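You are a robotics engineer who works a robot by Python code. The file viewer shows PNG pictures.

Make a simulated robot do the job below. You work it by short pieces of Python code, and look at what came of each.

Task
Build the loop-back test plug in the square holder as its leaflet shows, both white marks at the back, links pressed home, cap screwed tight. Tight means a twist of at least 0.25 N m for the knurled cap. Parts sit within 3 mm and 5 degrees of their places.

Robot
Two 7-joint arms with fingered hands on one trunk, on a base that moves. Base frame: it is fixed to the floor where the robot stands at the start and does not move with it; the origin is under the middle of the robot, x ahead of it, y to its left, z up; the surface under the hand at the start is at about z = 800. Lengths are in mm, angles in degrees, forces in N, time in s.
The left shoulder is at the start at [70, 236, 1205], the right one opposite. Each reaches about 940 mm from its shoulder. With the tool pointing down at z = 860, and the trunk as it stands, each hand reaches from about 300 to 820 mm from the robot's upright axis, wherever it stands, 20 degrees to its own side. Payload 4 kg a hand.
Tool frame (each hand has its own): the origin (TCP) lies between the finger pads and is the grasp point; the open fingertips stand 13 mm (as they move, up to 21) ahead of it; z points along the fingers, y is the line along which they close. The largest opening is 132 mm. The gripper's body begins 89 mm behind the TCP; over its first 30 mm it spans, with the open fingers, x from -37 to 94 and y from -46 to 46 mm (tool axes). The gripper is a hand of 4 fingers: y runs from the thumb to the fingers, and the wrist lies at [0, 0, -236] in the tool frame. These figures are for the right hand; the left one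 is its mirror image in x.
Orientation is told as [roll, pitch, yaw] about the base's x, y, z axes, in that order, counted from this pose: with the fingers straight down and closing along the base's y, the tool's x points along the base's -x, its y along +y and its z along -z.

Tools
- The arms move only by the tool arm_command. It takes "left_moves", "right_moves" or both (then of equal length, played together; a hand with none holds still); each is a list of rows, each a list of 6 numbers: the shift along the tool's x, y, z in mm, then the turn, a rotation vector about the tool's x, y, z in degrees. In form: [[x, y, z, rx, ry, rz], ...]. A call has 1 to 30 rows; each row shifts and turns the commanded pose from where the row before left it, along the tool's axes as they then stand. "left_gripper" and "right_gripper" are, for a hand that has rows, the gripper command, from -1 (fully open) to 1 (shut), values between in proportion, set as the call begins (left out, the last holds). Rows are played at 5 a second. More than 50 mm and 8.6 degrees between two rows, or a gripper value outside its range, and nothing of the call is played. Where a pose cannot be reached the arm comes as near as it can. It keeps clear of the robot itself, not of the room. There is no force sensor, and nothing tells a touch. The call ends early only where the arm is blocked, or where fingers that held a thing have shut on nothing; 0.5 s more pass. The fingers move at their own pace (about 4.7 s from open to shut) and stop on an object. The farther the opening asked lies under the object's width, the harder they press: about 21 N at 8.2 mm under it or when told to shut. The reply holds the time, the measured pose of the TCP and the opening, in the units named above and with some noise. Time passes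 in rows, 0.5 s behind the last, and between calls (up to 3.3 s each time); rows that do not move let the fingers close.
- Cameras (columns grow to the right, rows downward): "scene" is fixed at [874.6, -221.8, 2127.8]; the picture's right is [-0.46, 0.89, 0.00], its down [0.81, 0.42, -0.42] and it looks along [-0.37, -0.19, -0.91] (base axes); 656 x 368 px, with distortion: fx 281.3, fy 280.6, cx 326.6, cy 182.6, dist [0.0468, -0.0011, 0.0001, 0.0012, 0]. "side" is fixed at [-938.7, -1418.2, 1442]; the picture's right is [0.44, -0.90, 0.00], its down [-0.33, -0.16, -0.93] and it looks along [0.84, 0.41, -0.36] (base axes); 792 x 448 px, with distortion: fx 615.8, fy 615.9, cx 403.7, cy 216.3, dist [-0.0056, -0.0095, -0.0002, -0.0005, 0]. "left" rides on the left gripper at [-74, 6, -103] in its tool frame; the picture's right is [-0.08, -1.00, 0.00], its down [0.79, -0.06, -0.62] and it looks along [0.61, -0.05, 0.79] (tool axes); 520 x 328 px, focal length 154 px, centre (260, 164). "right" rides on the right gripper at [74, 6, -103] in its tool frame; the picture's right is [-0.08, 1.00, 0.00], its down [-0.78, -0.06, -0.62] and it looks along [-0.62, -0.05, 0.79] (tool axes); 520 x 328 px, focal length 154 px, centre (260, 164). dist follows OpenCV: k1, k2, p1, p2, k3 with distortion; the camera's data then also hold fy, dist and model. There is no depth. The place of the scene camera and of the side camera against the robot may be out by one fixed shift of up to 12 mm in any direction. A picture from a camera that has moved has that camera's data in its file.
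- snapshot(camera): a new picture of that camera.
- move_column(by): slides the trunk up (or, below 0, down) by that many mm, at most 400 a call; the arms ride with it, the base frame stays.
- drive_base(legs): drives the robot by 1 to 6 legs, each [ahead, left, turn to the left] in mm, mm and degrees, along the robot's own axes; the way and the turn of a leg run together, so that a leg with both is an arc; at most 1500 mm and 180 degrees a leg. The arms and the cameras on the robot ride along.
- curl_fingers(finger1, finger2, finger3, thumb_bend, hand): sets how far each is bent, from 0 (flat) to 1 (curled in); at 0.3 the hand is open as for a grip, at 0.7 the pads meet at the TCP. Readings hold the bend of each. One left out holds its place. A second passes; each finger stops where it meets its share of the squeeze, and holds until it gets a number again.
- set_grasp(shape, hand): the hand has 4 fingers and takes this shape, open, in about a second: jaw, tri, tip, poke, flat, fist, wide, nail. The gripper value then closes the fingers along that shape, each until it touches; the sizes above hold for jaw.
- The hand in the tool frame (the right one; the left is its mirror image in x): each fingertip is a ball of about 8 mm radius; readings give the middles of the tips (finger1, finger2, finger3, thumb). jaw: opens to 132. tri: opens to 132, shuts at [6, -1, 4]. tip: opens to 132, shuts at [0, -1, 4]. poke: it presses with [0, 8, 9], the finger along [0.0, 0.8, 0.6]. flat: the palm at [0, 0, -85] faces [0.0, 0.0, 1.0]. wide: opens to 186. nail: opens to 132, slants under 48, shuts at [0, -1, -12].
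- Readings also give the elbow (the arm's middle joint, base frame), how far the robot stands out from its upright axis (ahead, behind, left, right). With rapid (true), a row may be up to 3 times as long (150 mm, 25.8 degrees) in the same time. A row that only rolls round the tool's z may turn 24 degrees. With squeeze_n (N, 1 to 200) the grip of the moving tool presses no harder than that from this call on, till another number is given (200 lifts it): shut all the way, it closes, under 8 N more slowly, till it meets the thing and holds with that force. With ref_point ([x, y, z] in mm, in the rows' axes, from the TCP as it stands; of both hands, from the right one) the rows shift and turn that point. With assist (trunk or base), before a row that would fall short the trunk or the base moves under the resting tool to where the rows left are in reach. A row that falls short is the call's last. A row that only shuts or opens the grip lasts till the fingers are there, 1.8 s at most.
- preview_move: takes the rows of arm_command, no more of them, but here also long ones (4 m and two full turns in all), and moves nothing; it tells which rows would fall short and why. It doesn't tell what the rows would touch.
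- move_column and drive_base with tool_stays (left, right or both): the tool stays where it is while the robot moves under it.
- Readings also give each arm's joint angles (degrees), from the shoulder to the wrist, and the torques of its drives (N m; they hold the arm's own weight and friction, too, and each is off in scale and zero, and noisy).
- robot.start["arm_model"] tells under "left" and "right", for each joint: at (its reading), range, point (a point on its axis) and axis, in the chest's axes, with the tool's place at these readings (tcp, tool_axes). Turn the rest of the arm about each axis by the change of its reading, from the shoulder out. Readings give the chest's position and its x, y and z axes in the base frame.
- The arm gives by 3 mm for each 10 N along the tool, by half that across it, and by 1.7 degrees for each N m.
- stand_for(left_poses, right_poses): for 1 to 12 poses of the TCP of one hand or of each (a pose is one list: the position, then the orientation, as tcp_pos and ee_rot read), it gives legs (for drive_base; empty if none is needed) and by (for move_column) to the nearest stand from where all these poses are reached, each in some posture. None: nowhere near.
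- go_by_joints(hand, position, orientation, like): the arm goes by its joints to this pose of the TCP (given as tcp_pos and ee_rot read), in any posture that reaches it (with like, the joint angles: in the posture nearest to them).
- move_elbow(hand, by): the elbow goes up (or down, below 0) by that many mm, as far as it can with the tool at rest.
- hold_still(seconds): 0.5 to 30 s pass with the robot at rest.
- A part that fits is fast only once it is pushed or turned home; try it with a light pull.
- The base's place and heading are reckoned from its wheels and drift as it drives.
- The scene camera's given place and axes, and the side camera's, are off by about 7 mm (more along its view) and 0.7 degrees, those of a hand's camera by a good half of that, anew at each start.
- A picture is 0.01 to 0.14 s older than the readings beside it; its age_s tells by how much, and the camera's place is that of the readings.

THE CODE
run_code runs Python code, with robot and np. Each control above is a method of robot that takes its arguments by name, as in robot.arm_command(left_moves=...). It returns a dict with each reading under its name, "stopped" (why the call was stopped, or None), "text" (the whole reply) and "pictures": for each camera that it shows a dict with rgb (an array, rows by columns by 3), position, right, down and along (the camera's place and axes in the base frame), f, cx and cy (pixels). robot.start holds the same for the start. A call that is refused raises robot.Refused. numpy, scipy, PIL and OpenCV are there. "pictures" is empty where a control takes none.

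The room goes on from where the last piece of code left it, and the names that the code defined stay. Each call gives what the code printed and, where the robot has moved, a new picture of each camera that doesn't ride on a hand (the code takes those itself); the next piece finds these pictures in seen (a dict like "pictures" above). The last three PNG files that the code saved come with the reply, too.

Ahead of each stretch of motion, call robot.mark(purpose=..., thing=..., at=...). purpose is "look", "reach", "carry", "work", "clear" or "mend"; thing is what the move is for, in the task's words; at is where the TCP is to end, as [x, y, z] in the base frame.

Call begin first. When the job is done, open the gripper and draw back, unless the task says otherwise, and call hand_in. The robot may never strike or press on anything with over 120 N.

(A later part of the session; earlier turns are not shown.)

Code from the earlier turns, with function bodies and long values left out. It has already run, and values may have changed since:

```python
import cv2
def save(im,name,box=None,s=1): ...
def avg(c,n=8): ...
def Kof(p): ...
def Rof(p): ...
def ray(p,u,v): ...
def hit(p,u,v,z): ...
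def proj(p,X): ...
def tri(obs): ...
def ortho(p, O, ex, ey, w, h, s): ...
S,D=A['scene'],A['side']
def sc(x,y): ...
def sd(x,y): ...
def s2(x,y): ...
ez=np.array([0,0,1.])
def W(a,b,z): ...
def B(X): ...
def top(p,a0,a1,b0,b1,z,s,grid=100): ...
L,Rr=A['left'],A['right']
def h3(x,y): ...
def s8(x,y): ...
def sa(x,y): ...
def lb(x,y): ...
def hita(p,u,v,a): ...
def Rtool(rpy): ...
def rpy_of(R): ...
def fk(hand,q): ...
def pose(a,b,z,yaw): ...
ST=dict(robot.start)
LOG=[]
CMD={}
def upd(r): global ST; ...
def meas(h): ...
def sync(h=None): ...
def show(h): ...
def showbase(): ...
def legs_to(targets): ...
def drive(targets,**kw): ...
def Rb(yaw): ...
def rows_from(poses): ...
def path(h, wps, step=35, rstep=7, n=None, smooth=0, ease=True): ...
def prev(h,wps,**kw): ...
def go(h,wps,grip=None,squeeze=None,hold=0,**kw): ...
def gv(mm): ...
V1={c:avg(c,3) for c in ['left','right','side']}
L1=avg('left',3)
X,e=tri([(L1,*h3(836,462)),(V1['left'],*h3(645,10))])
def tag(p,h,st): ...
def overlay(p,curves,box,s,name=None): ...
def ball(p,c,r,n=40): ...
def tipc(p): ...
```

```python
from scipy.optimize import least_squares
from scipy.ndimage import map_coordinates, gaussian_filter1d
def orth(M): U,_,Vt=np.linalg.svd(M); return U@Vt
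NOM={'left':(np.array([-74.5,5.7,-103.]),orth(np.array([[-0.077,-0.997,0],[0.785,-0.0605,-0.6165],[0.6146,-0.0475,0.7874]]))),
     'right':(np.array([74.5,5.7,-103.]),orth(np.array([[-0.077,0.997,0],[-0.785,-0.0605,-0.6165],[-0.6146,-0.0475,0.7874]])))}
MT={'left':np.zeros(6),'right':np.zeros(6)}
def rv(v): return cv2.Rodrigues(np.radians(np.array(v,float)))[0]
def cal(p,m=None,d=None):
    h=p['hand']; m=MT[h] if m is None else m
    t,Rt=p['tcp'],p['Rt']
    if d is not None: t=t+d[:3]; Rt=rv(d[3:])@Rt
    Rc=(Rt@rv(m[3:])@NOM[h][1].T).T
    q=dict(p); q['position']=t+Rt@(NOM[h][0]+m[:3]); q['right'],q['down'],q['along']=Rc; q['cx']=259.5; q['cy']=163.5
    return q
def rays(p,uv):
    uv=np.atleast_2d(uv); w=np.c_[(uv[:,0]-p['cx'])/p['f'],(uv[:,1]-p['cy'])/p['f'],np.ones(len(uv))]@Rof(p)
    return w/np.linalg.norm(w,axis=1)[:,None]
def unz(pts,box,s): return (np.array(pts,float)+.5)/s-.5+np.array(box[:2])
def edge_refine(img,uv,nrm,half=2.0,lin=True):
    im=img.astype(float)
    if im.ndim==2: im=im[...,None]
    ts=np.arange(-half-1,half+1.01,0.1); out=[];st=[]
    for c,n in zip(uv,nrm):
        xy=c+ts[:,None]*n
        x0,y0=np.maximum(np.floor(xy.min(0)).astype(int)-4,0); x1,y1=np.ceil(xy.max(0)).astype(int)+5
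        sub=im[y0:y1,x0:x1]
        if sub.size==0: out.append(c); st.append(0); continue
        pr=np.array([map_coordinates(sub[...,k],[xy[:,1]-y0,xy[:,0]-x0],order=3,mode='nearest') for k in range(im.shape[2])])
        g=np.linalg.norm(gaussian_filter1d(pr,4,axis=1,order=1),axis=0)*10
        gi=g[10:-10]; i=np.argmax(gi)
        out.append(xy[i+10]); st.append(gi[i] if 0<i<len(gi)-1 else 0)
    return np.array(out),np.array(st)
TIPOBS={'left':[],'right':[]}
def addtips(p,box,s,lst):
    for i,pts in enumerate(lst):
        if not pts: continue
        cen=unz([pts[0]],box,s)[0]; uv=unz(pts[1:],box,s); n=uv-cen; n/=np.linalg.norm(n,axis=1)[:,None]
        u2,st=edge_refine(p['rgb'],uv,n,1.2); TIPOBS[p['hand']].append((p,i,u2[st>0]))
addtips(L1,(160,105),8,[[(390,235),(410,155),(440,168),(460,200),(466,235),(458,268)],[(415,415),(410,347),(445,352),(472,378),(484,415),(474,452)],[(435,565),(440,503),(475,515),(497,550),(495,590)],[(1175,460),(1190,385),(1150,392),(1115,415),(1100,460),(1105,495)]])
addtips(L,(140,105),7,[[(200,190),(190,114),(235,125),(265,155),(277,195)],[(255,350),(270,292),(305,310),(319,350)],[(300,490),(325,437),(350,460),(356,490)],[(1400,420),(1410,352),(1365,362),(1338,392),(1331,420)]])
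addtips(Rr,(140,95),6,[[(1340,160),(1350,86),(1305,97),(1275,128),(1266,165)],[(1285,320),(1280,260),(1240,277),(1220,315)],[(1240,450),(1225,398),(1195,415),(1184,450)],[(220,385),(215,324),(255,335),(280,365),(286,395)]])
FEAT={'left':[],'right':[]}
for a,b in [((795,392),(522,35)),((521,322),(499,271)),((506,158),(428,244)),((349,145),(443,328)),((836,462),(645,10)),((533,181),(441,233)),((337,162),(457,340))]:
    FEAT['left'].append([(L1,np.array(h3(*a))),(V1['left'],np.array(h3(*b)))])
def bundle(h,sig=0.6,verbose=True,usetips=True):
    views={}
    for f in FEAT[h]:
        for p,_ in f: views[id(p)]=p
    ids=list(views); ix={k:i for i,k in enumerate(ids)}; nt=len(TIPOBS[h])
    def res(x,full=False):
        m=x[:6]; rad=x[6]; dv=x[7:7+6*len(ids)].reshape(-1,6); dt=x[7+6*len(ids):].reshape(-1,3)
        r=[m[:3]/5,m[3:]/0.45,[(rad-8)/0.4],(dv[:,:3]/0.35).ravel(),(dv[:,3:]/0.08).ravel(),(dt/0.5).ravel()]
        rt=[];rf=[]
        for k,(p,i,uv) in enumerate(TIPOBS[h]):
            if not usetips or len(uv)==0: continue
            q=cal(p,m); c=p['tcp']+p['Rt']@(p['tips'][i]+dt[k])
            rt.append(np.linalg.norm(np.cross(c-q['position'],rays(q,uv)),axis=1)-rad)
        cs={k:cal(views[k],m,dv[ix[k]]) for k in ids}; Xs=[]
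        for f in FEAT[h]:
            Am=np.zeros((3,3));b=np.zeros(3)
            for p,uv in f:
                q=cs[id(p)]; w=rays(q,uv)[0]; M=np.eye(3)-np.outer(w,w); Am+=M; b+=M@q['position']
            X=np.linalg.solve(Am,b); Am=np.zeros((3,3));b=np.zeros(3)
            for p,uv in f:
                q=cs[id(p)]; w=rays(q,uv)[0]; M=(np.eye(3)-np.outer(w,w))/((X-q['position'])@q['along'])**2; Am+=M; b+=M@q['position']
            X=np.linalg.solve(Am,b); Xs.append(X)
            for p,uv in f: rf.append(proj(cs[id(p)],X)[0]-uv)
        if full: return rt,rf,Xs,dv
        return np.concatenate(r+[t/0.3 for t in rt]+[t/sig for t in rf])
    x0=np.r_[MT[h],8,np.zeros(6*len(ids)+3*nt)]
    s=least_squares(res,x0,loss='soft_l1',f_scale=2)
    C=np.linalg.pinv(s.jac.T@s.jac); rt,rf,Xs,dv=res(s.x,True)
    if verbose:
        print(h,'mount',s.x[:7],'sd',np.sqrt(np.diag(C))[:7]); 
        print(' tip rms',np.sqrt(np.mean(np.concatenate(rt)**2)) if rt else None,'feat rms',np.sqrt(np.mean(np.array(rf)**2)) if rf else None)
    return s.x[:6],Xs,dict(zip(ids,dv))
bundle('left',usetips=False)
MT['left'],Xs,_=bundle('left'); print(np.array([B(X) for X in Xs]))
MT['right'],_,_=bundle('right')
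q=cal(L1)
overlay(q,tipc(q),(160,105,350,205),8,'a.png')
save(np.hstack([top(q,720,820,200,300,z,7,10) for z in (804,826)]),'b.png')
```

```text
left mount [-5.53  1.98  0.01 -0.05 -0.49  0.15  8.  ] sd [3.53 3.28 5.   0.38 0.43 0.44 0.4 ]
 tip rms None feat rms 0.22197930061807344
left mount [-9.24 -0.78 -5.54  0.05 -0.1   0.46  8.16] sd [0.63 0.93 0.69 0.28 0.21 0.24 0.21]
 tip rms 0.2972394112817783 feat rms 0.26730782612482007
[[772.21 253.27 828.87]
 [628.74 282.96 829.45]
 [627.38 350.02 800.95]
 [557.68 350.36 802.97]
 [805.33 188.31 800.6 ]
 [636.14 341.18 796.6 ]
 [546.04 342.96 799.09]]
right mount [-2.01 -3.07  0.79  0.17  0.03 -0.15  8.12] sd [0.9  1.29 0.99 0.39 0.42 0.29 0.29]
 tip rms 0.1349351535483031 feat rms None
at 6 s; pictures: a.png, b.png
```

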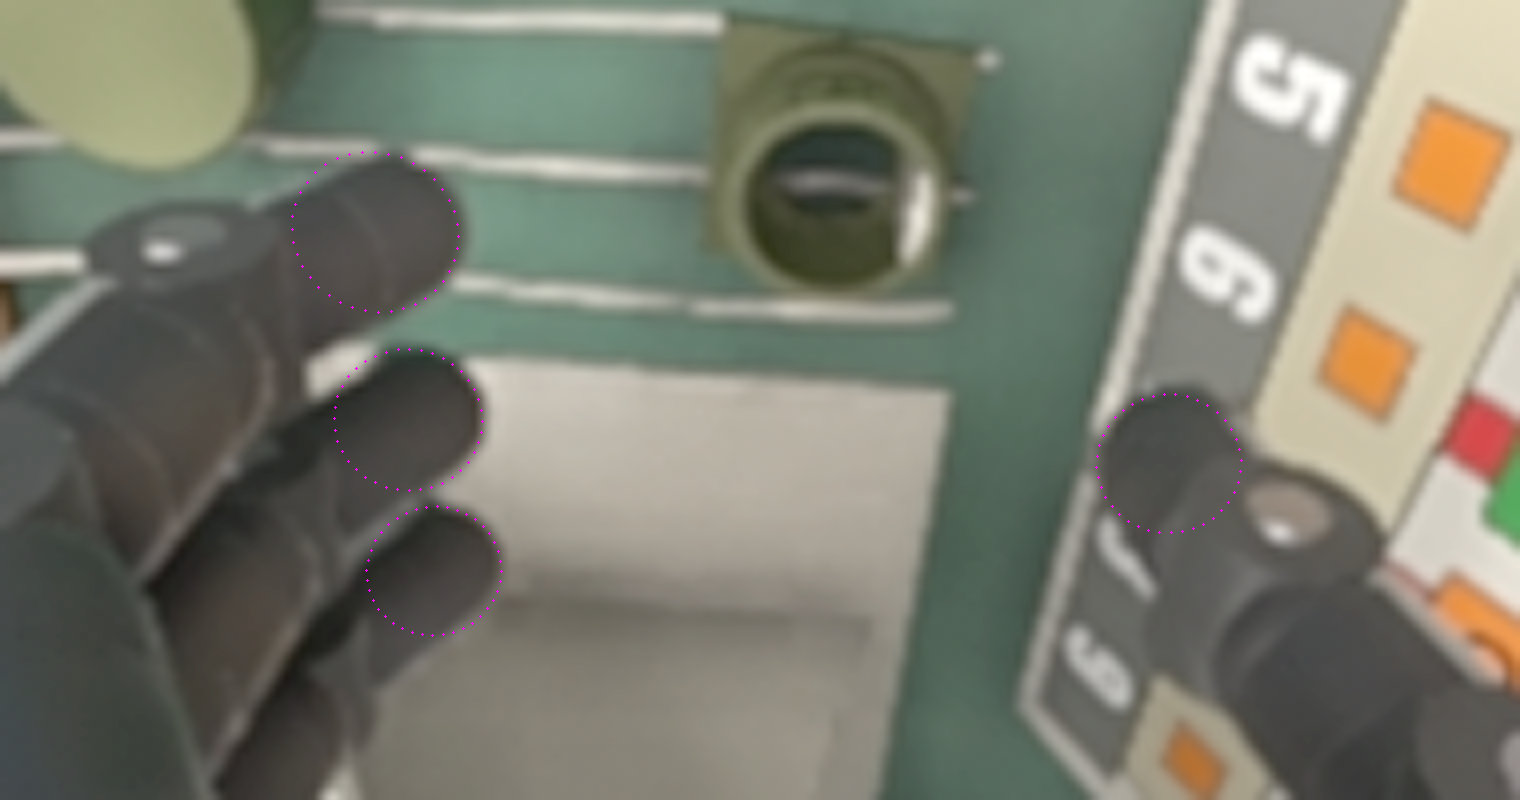

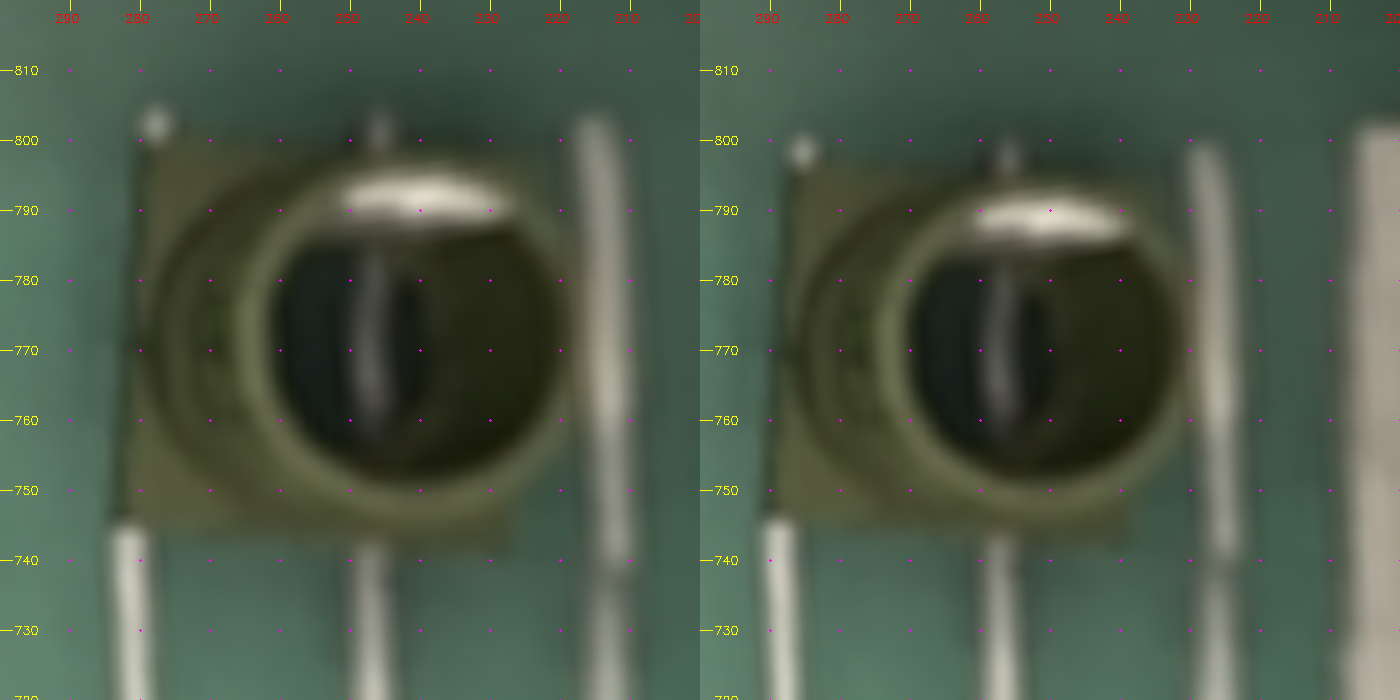

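```python
def shot(h,n=3):
    p=tag(avg(h,n),h,ST)
    p['cmd']=CMD[h]; p['tcp_meas']=p['tcp']; p['Rt_meas']=p['Rt']
    # fuse TCP reading with the pose implied by the camera data
    Rc=orth(Rof(p).T@NOM[h][1]); 
    p['Rt']=orth(p['Rt']+Rc)
    tc=p['position']-p['Rt']@NOM[h][0]; p['tcp_cam']=tc
    return p
r=go('left',[(W(771,254,858),Rb(86.5))],step=25)
show('left')
L2=shot('left'); print(B(L2['tcp_cam']))
q=cal(L2)
save(L2['rgb'],'l.png',s=3)
save(np.hstack([top(q,720,820,200,300,z,7,10) for z in (804,829)]),'b.png')
```

```text
err [ 0.37  0.11 -0.8 ] [-0.04 -0.09  0.2 ]
left t 7.4 bench [771.37 254.11 857.2 ] rot [-0.1, 0.0, 65.7] gap 69.5 
  q [107.4, 18.4, -126.9, 82.9, -60.5, 19.8, -38.9] tau [23.01, -0.54, 7.87, -4.91, 0.15, -0.15, -0.21] 
  elbow [ 538.7   394.24 1290.4 ] chest [ 207.91    6.97 1205.6 ] tips [[-22.9, 43.9, 5.5], [0.3, 43.4, 5.1], [23.1, 43.0, 4.7], [0.0, -43.7, 4.3]]
[772.46 253.21 857.97]
at 7 s; pictures: scene, side, l.png, b.png
```

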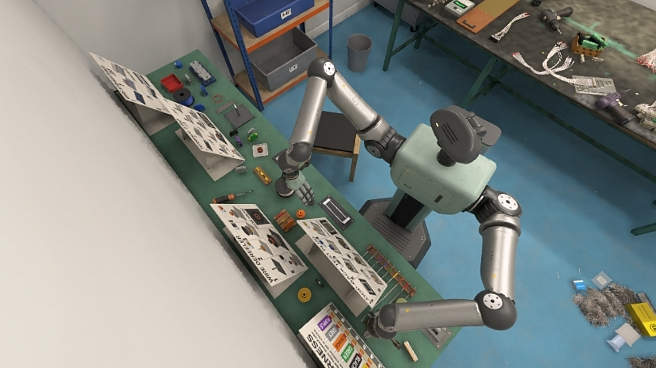

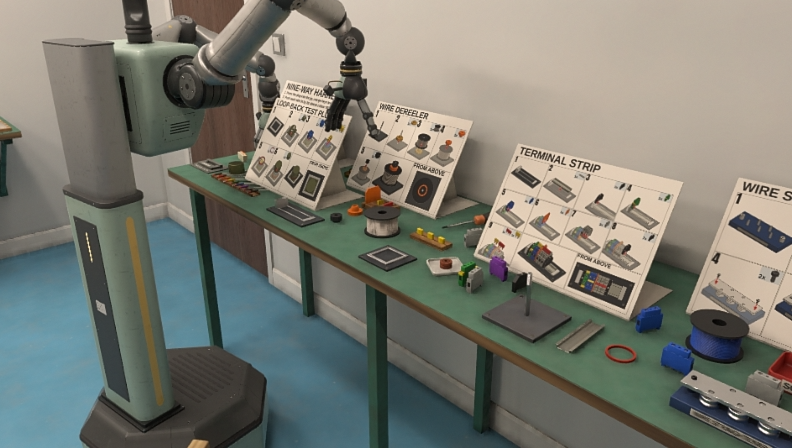

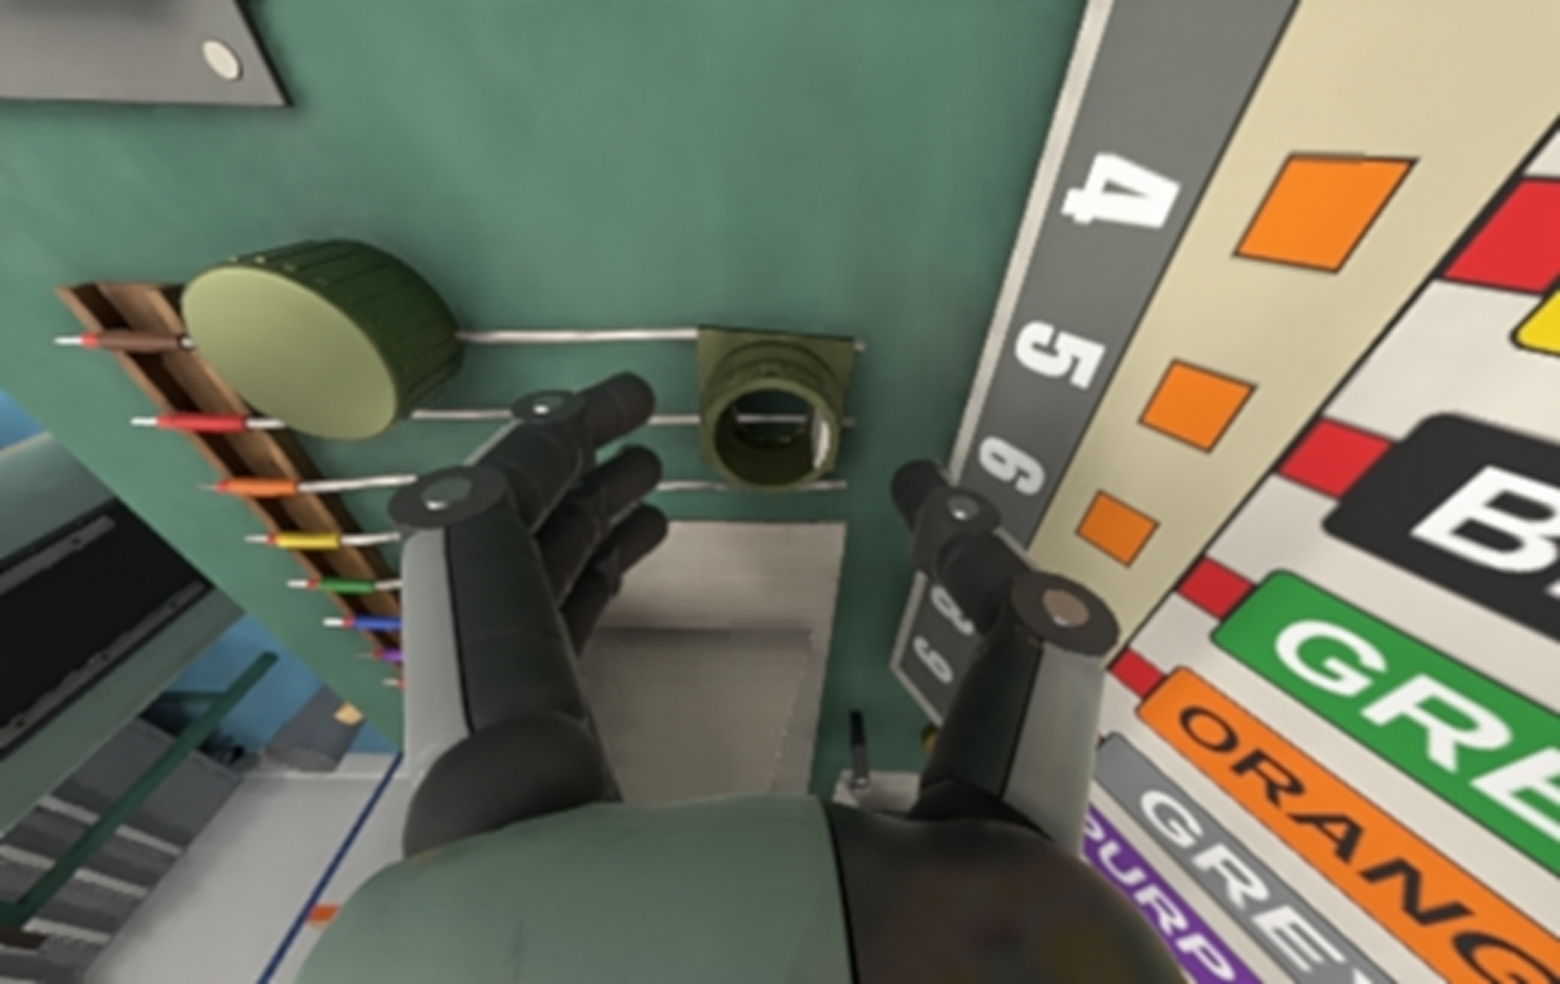

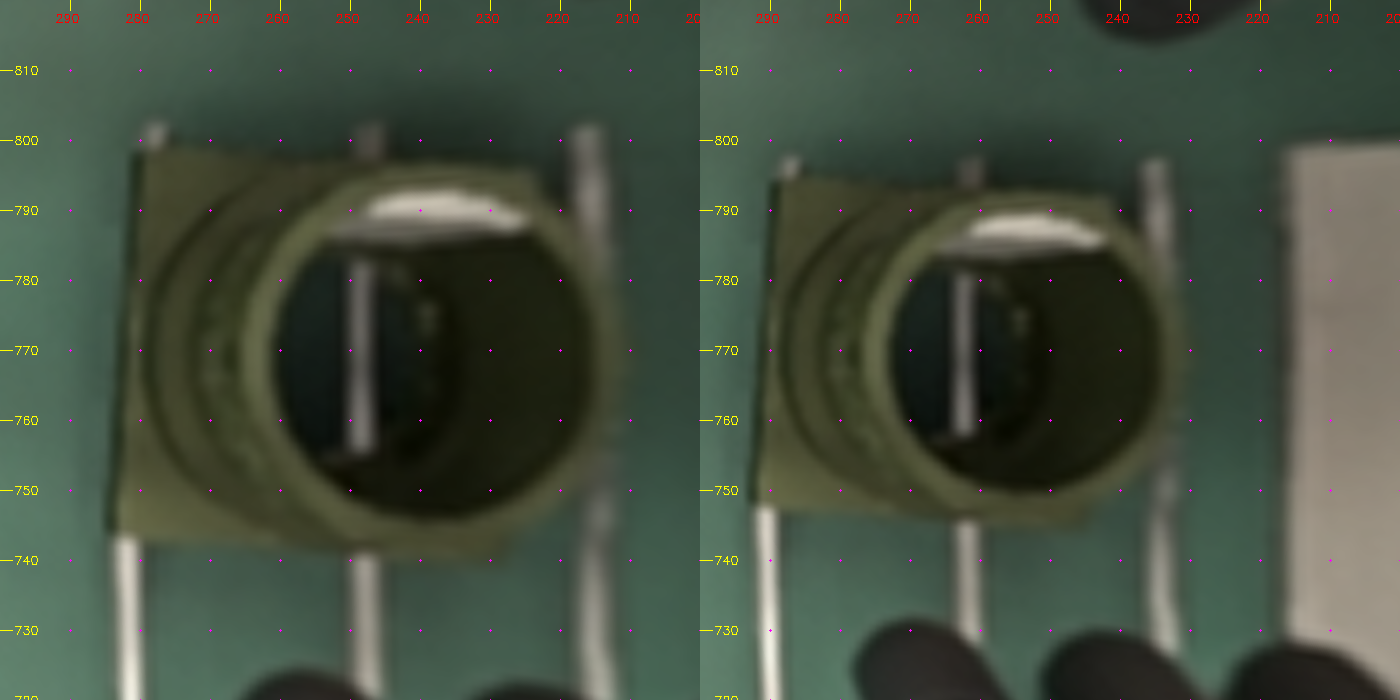

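```python
r=go('left',[(W(769.2,253.2,824.5),Rb(86.4))],step=14)
L3=shot('left')
r=go('left',[CMD['left']],grip=1,squeeze=12,n=1)
show('left')
L4=shot('left')
save(np.vstack([overlay(p,[],(170,100,350,220),6) for p in (L3,L4)]),'a.png')
save(np.hstack([top(cal(p),720,820,200,300,828,7,10) for p in (L3,L4)]),'b.png')
```

```text
err [-0.14  0.24  1.9 ] [-0.04 -0.09  0.3 ]
err [-0.65  0.15  2.  ] [-0.04 -0.09  0.3 ]
left t 11.8 bench [768.55 253.35 826.5 ] rot [-0.1, 0.0, 65.7] gap 36.1 
  q [102.5, 18.8, -125.1, 81.3, -60.7, 16.0, -40.3] tau [22.91, -0.73, 7.62, -4.59, 0.24, -0.09, -0.14] 
  elbow [ 543.92  397.1  1258.9 ] chest [ 207.8     8.11 1205.4 ] tips [[-23.0, 19.7, 4.6], [-0.1, 29.3, 4.6], [23.6, 19.9, 4.7], [-0.3, -29.0, 3.3]]
at 12 s; pictures: scene, side, a.png, b.png
```

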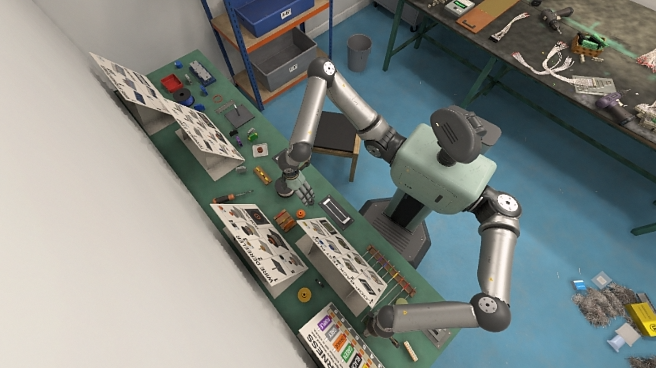

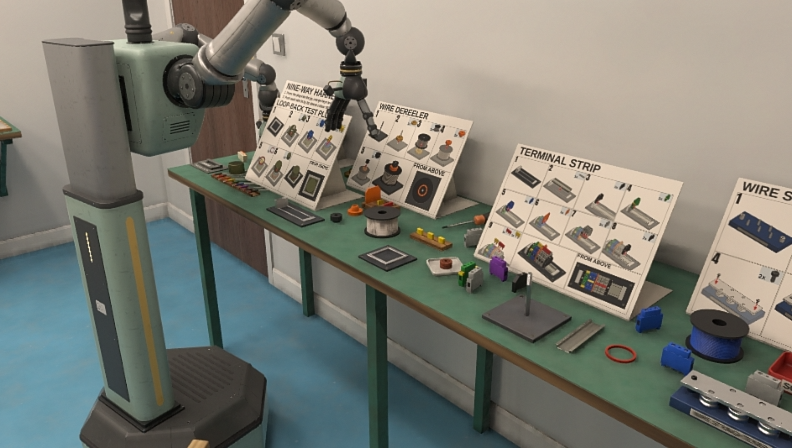

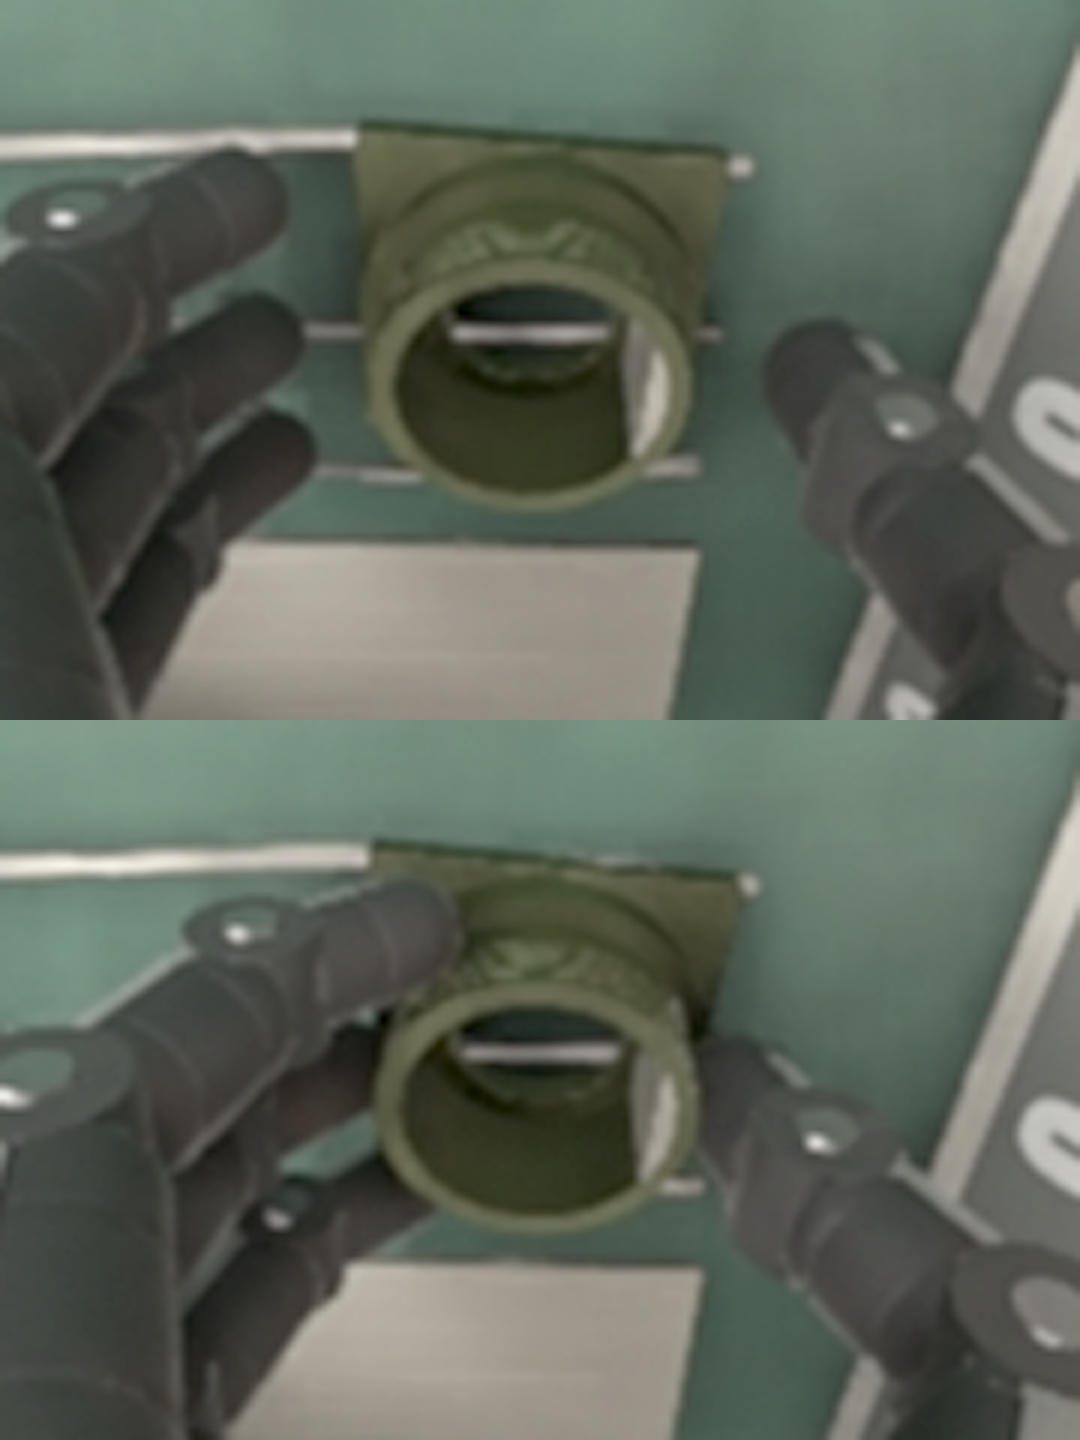

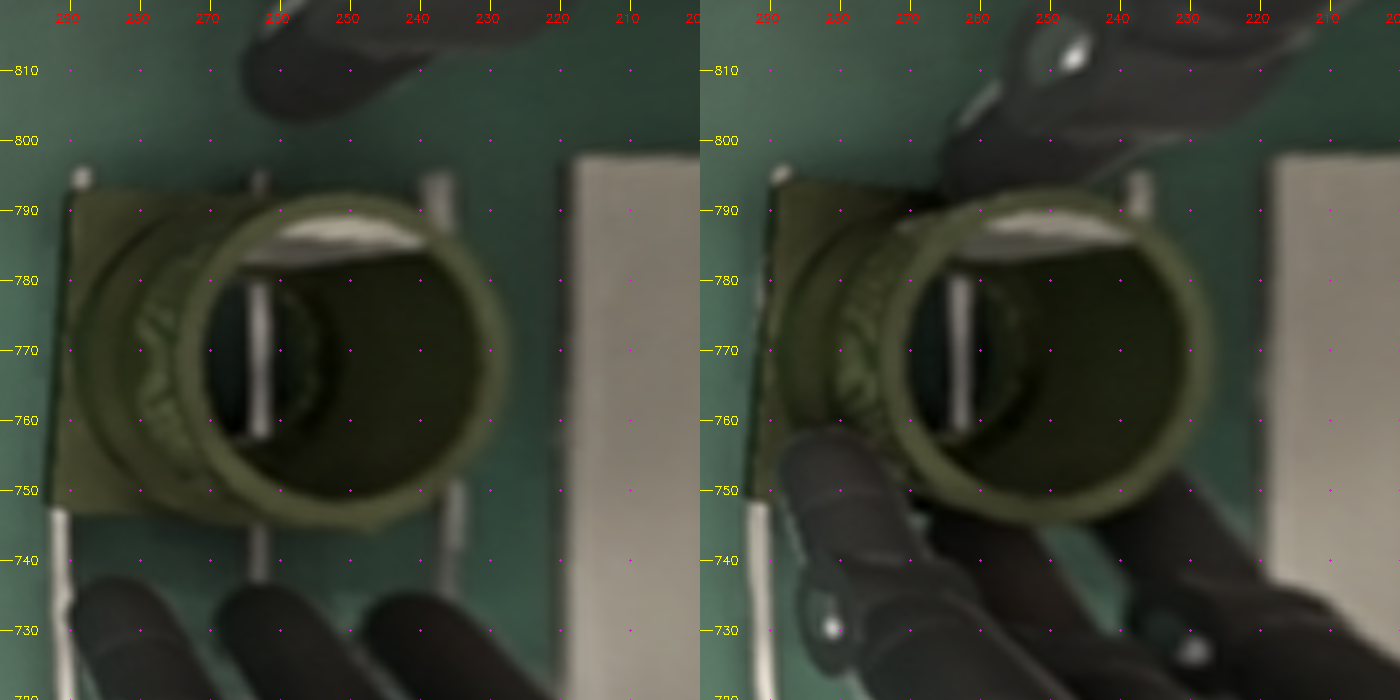

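```python
robot.mark(purpose='carry',thing='plug shell',at=[float(v) for v in W(550,-618,832)])
r=go('left',[(W(768,256,880),Rb(86.4)),(W(690,295,980),Rb(100)),(W(560,250,1000),Rb(125)),(W(560,120,1000),Rb(140))],step=35,smooth=45)
show('left')
L5=shot('left')
save(L5['rgb'],'l.png',s=3)
S2=avg('scene',3)
save(S2['rgb'],'a.png',(280,90,420,220),s=9)
save(np.hstack([top(cal(Rr),480,760,-720,-80,805,2.5,50)]),'b.png')
```

```text
err [-1.15  1.01  1.8 ] [-0.18 -0.1  -0.1 ]
left t 15.2 bench [ 558.85  121.01 1001.8 ] rot [0.0, 0.2, 118.9] gap 33.8 
  q [126.2, 20.7, -105.4, 128.8, -66.8, 24.6, 58.6] tau [14.78, 0.94, 6.71, -5.5, 0.29, -0.11, -0.27] 
  elbow [ 487.38  395.1  1395.7 ] chest [ 207.42    7.42 1204.9 ] tips [[-23.1, 17.0, 4.8], [-0.1, 29.3, 5.9], [22.7, 18.3, 4.9], [-0.3, -29.0, 3.3]]
at 15 s; pictures: scene, side, l.png, a.png, b.png
```

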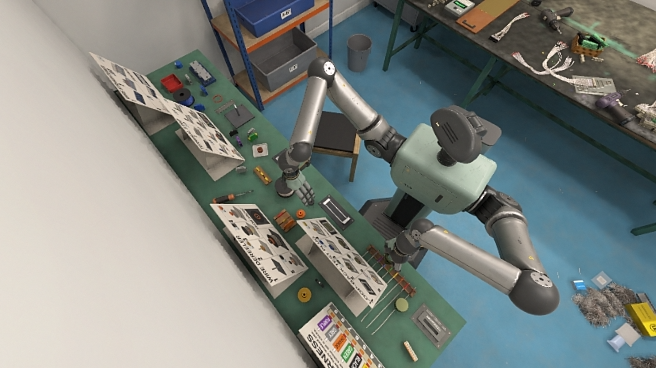

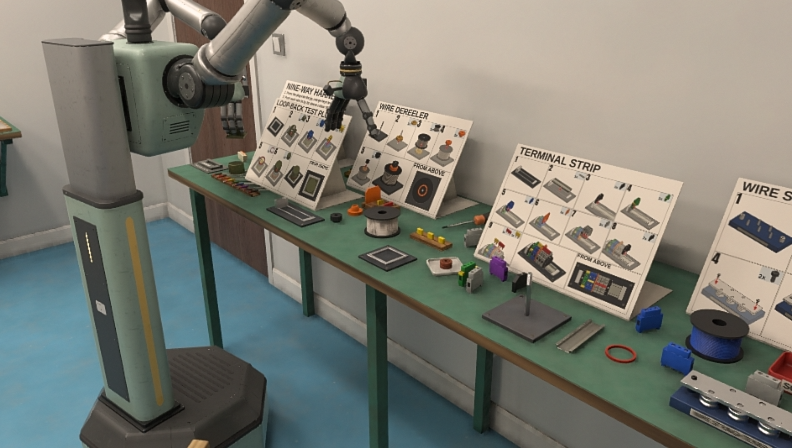

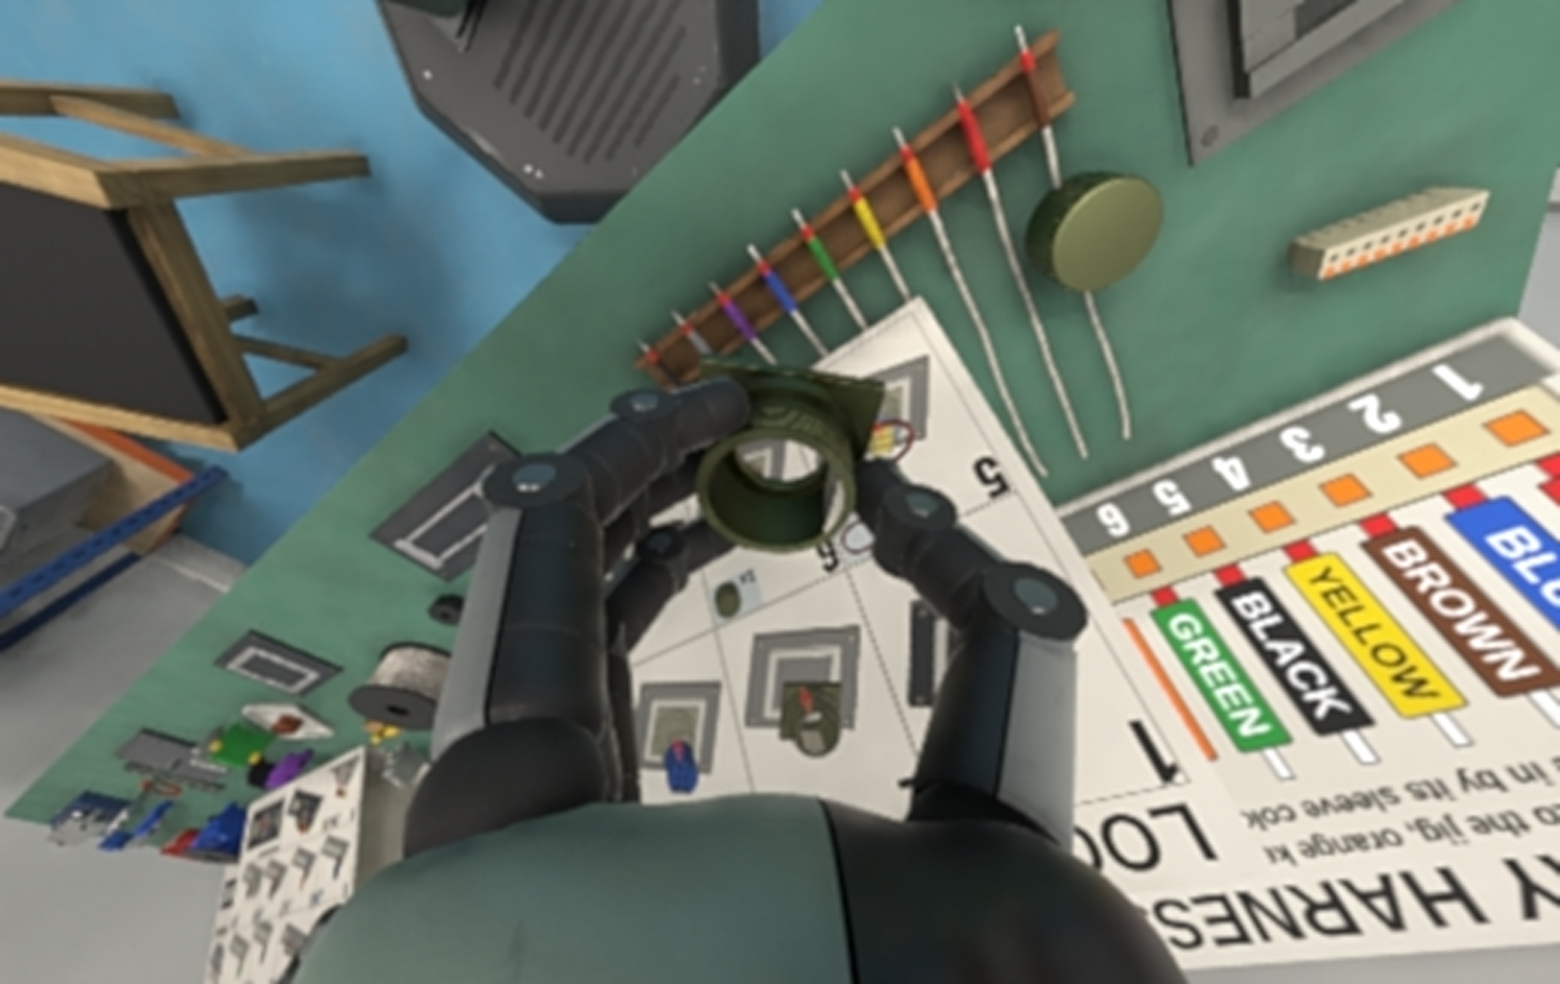

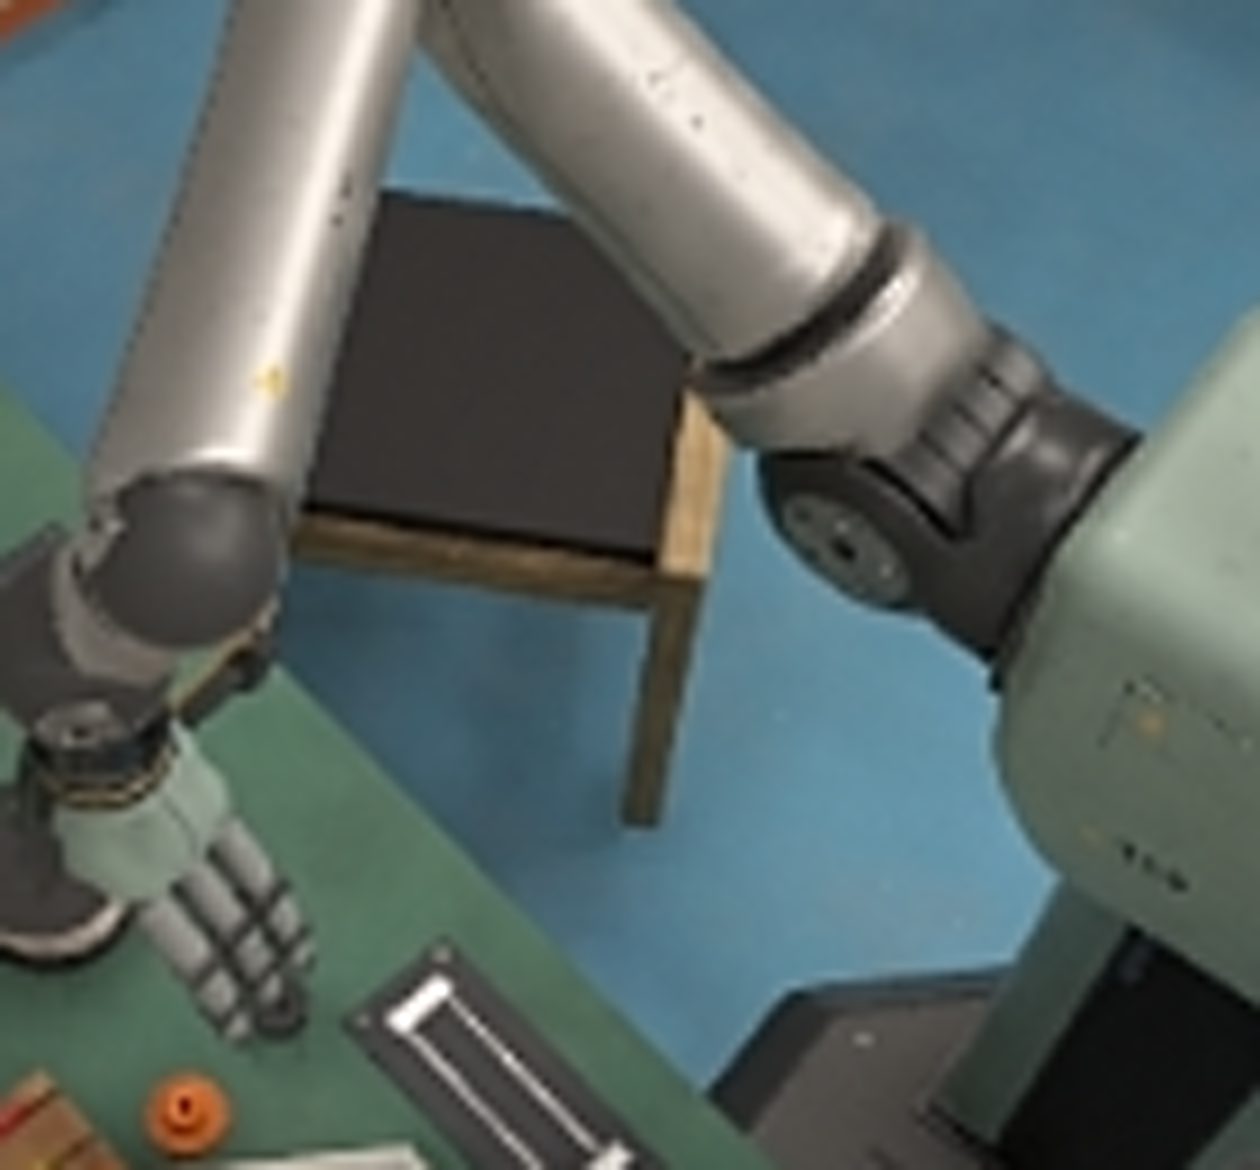

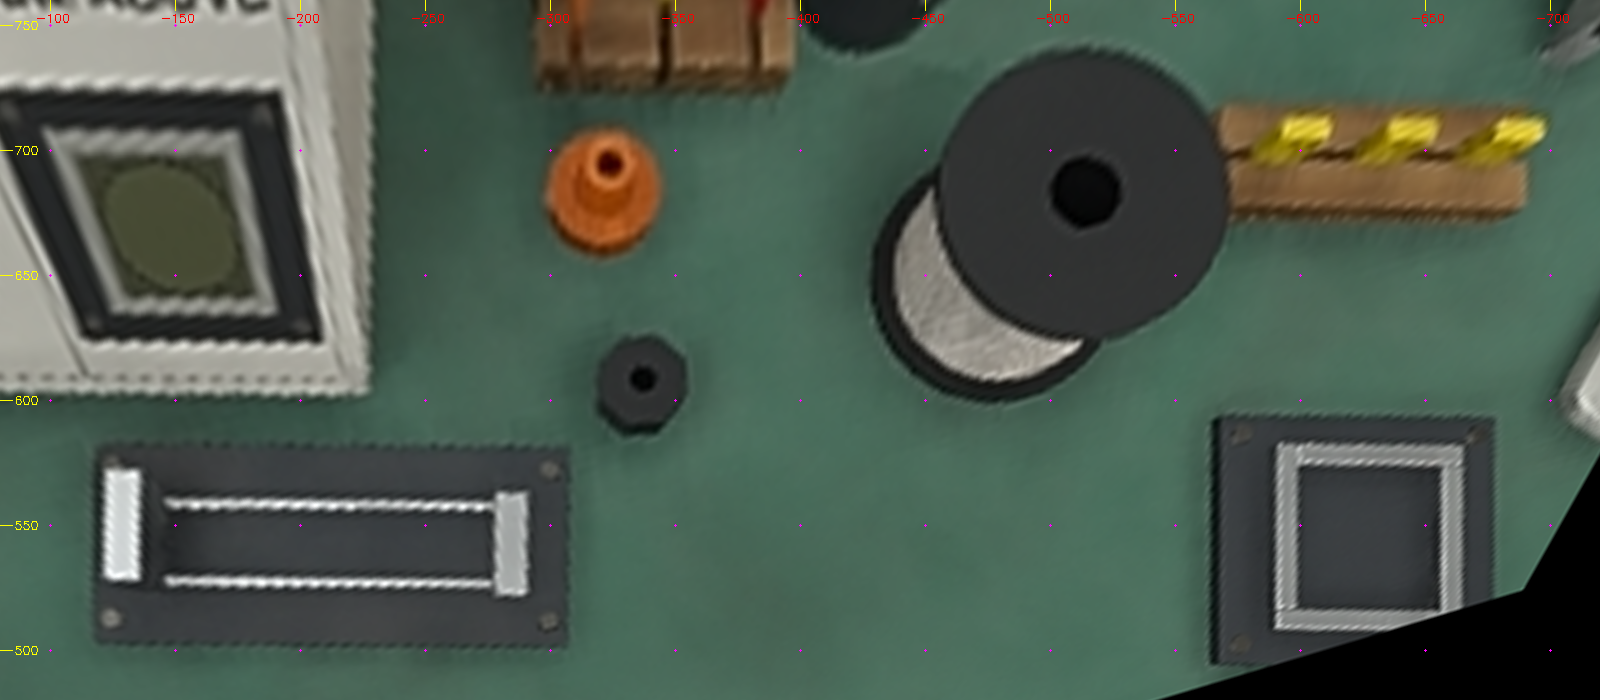

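```python
def centroid(p,uv,fn,thr,rad=45):
    im=p['rgb'].astype(float); s=4
    x0,y0=max(0,int(uv[0])-rad),max(0,int(uv[1])-rad)
    f=cv2.resize(fn(im[y0:int(uv[1])+rad,x0:int(uv[0])+rad]),None,fx=s,fy=s,interpolation=cv2.INTER_CUBIC)
    n,lab=cv2.connectedComponents((f>thr).astype(np.uint8)); k=lab[int((uv[1]-y0+.5)*s),int((uv[0]-x0+.5)*s)]
    assert k>0
    ys,xs=np.nonzero(lab==k); return np.c_[(xs+.5)/s-.5+x0,(ys+.5)/s-.5+y0]
def plane_centroid(p,pts,nrm):
    q=cal(p); w=np.c_[(pts[:,0]-q['cx'])/q['f'],(pts[:,1]-q['cy'])/q['f'],np.ones(len(pts))]@Rof(q)
    d=np.abs(w@nrm); X=w/d[:,None]; wt=1/d**3
    c=(X*wt[:,None]).sum(0)/wt.sum(); return proj(q,q['position']+c*100)[0]
nl=W(-0.866,0,0.5); org=lambda im: im[...,0]-im[...,1]
sq={3:[(L1,(1118,160)),(L5,(1345,491))],4:[(L1,(1066,283)),(L2,(1320,212)),(L5,(1270,517))],5:[(L1,(1025,378)),(L2,(1197,405)),(L5,(1204,542))],6:[(L1,(992,453)),(L2,(1117,528)),(L5,(1142,564))]}
FEAT['left']=FEAT['left'][:5]
for k,obs in sq.items():
    FEAT['left'].append([(p,plane_centroid(p,centroid(p,h3(*u),org,50),nl)) for p,u in obs])
FEAT['left'][2]+= [(L2,np.array(h3(222.5,61))),(L5,np.array(h3(1211,137)))]
FEAT['left'][4]+= [(L2,np.array(h3(846,522))),(L3,unz([(700,547)],(170,100),6)[0])]
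cg=lambda im: im[...,0]-im[...,2]
FEAT['left'][1]=[(p,plane_centroid(p,centroid(p,h3(*u),lambda im: np.minimum(im[...,0],im[...,1])-0.6*im[...,2],t),ez)) for p,u,t in [(V1['left'],(499,271),70),(L1,(521,322),55),(L2,(290,350),55)]]
FEAT['left'].append([(L1,np.array(h3(718,91))),(L5,np.array(h3(1319,280))),(V1['left'],np.array(h3(322,66)))])
addtips(L3,(170,100),6,[[(230,205),(240,146),(275,168),(288,205),(275,245)],[(250,345),(260,294),(295,315),(303,350),(285,385)],[(265,460),(280,410),(308,430),(316,460)],[(820,372),(835,318),(790,327),(766,360),(768,400)]])
bundle('left',sig=0.35,usetips=False)
MT['left'],Xs,DV=bundle('left',sig=0.35); print(np.array([B(X) for X in Xs])); print(np.array(list(DV.values())))
save(overlay(L5,[],(220,110,305,195),14),'a.png')
```

```text
left mount [-7.54 -0.67  0.13 -0.19 -0.23  0.63  8.  ] sd [1.62 1.49 5.   0.12 0.19 0.24 0.4 ]
 tip rms None feat rms 0.2296735092363851
left mount [-9.   -1.88 -5.45 -0.27 -0.09  0.74  8.19] sd [0.49 0.37 0.55 0.08 0.11 0.12 0.16]
 tip rms 0.28815497064783707 feat rms 0.23247243048796865
[[771.85 254.05 830.23]
 [628.86 282.93 836.73]
 [628.47 350.82 804.76]
 [559.34 351.5  806.74]
 [804.6  189.32 800.87]
 [878.55 367.44 859.22]
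 [877.8  325.27 859.37]
 [877.2  282.99 859.25]
 [876.64 240.77 859.3 ]
 [729.65 379.41 826.86]]
[[-0.01  0.19 -0.21  0.03 -0.    0.  ]
 [ 0.    0.07  0.08  0.03 -0.01 -0.02]
 [-0.03 -0.35  0.25 -0.02  0.01  0.01]
 [ 0.02 -0.08  0.04 -0.01 -0.02 -0.01]
 [ 0.01  0.14 -0.17  0.01  0.    0.  ]]
at 15 s; pictures: a.png
```

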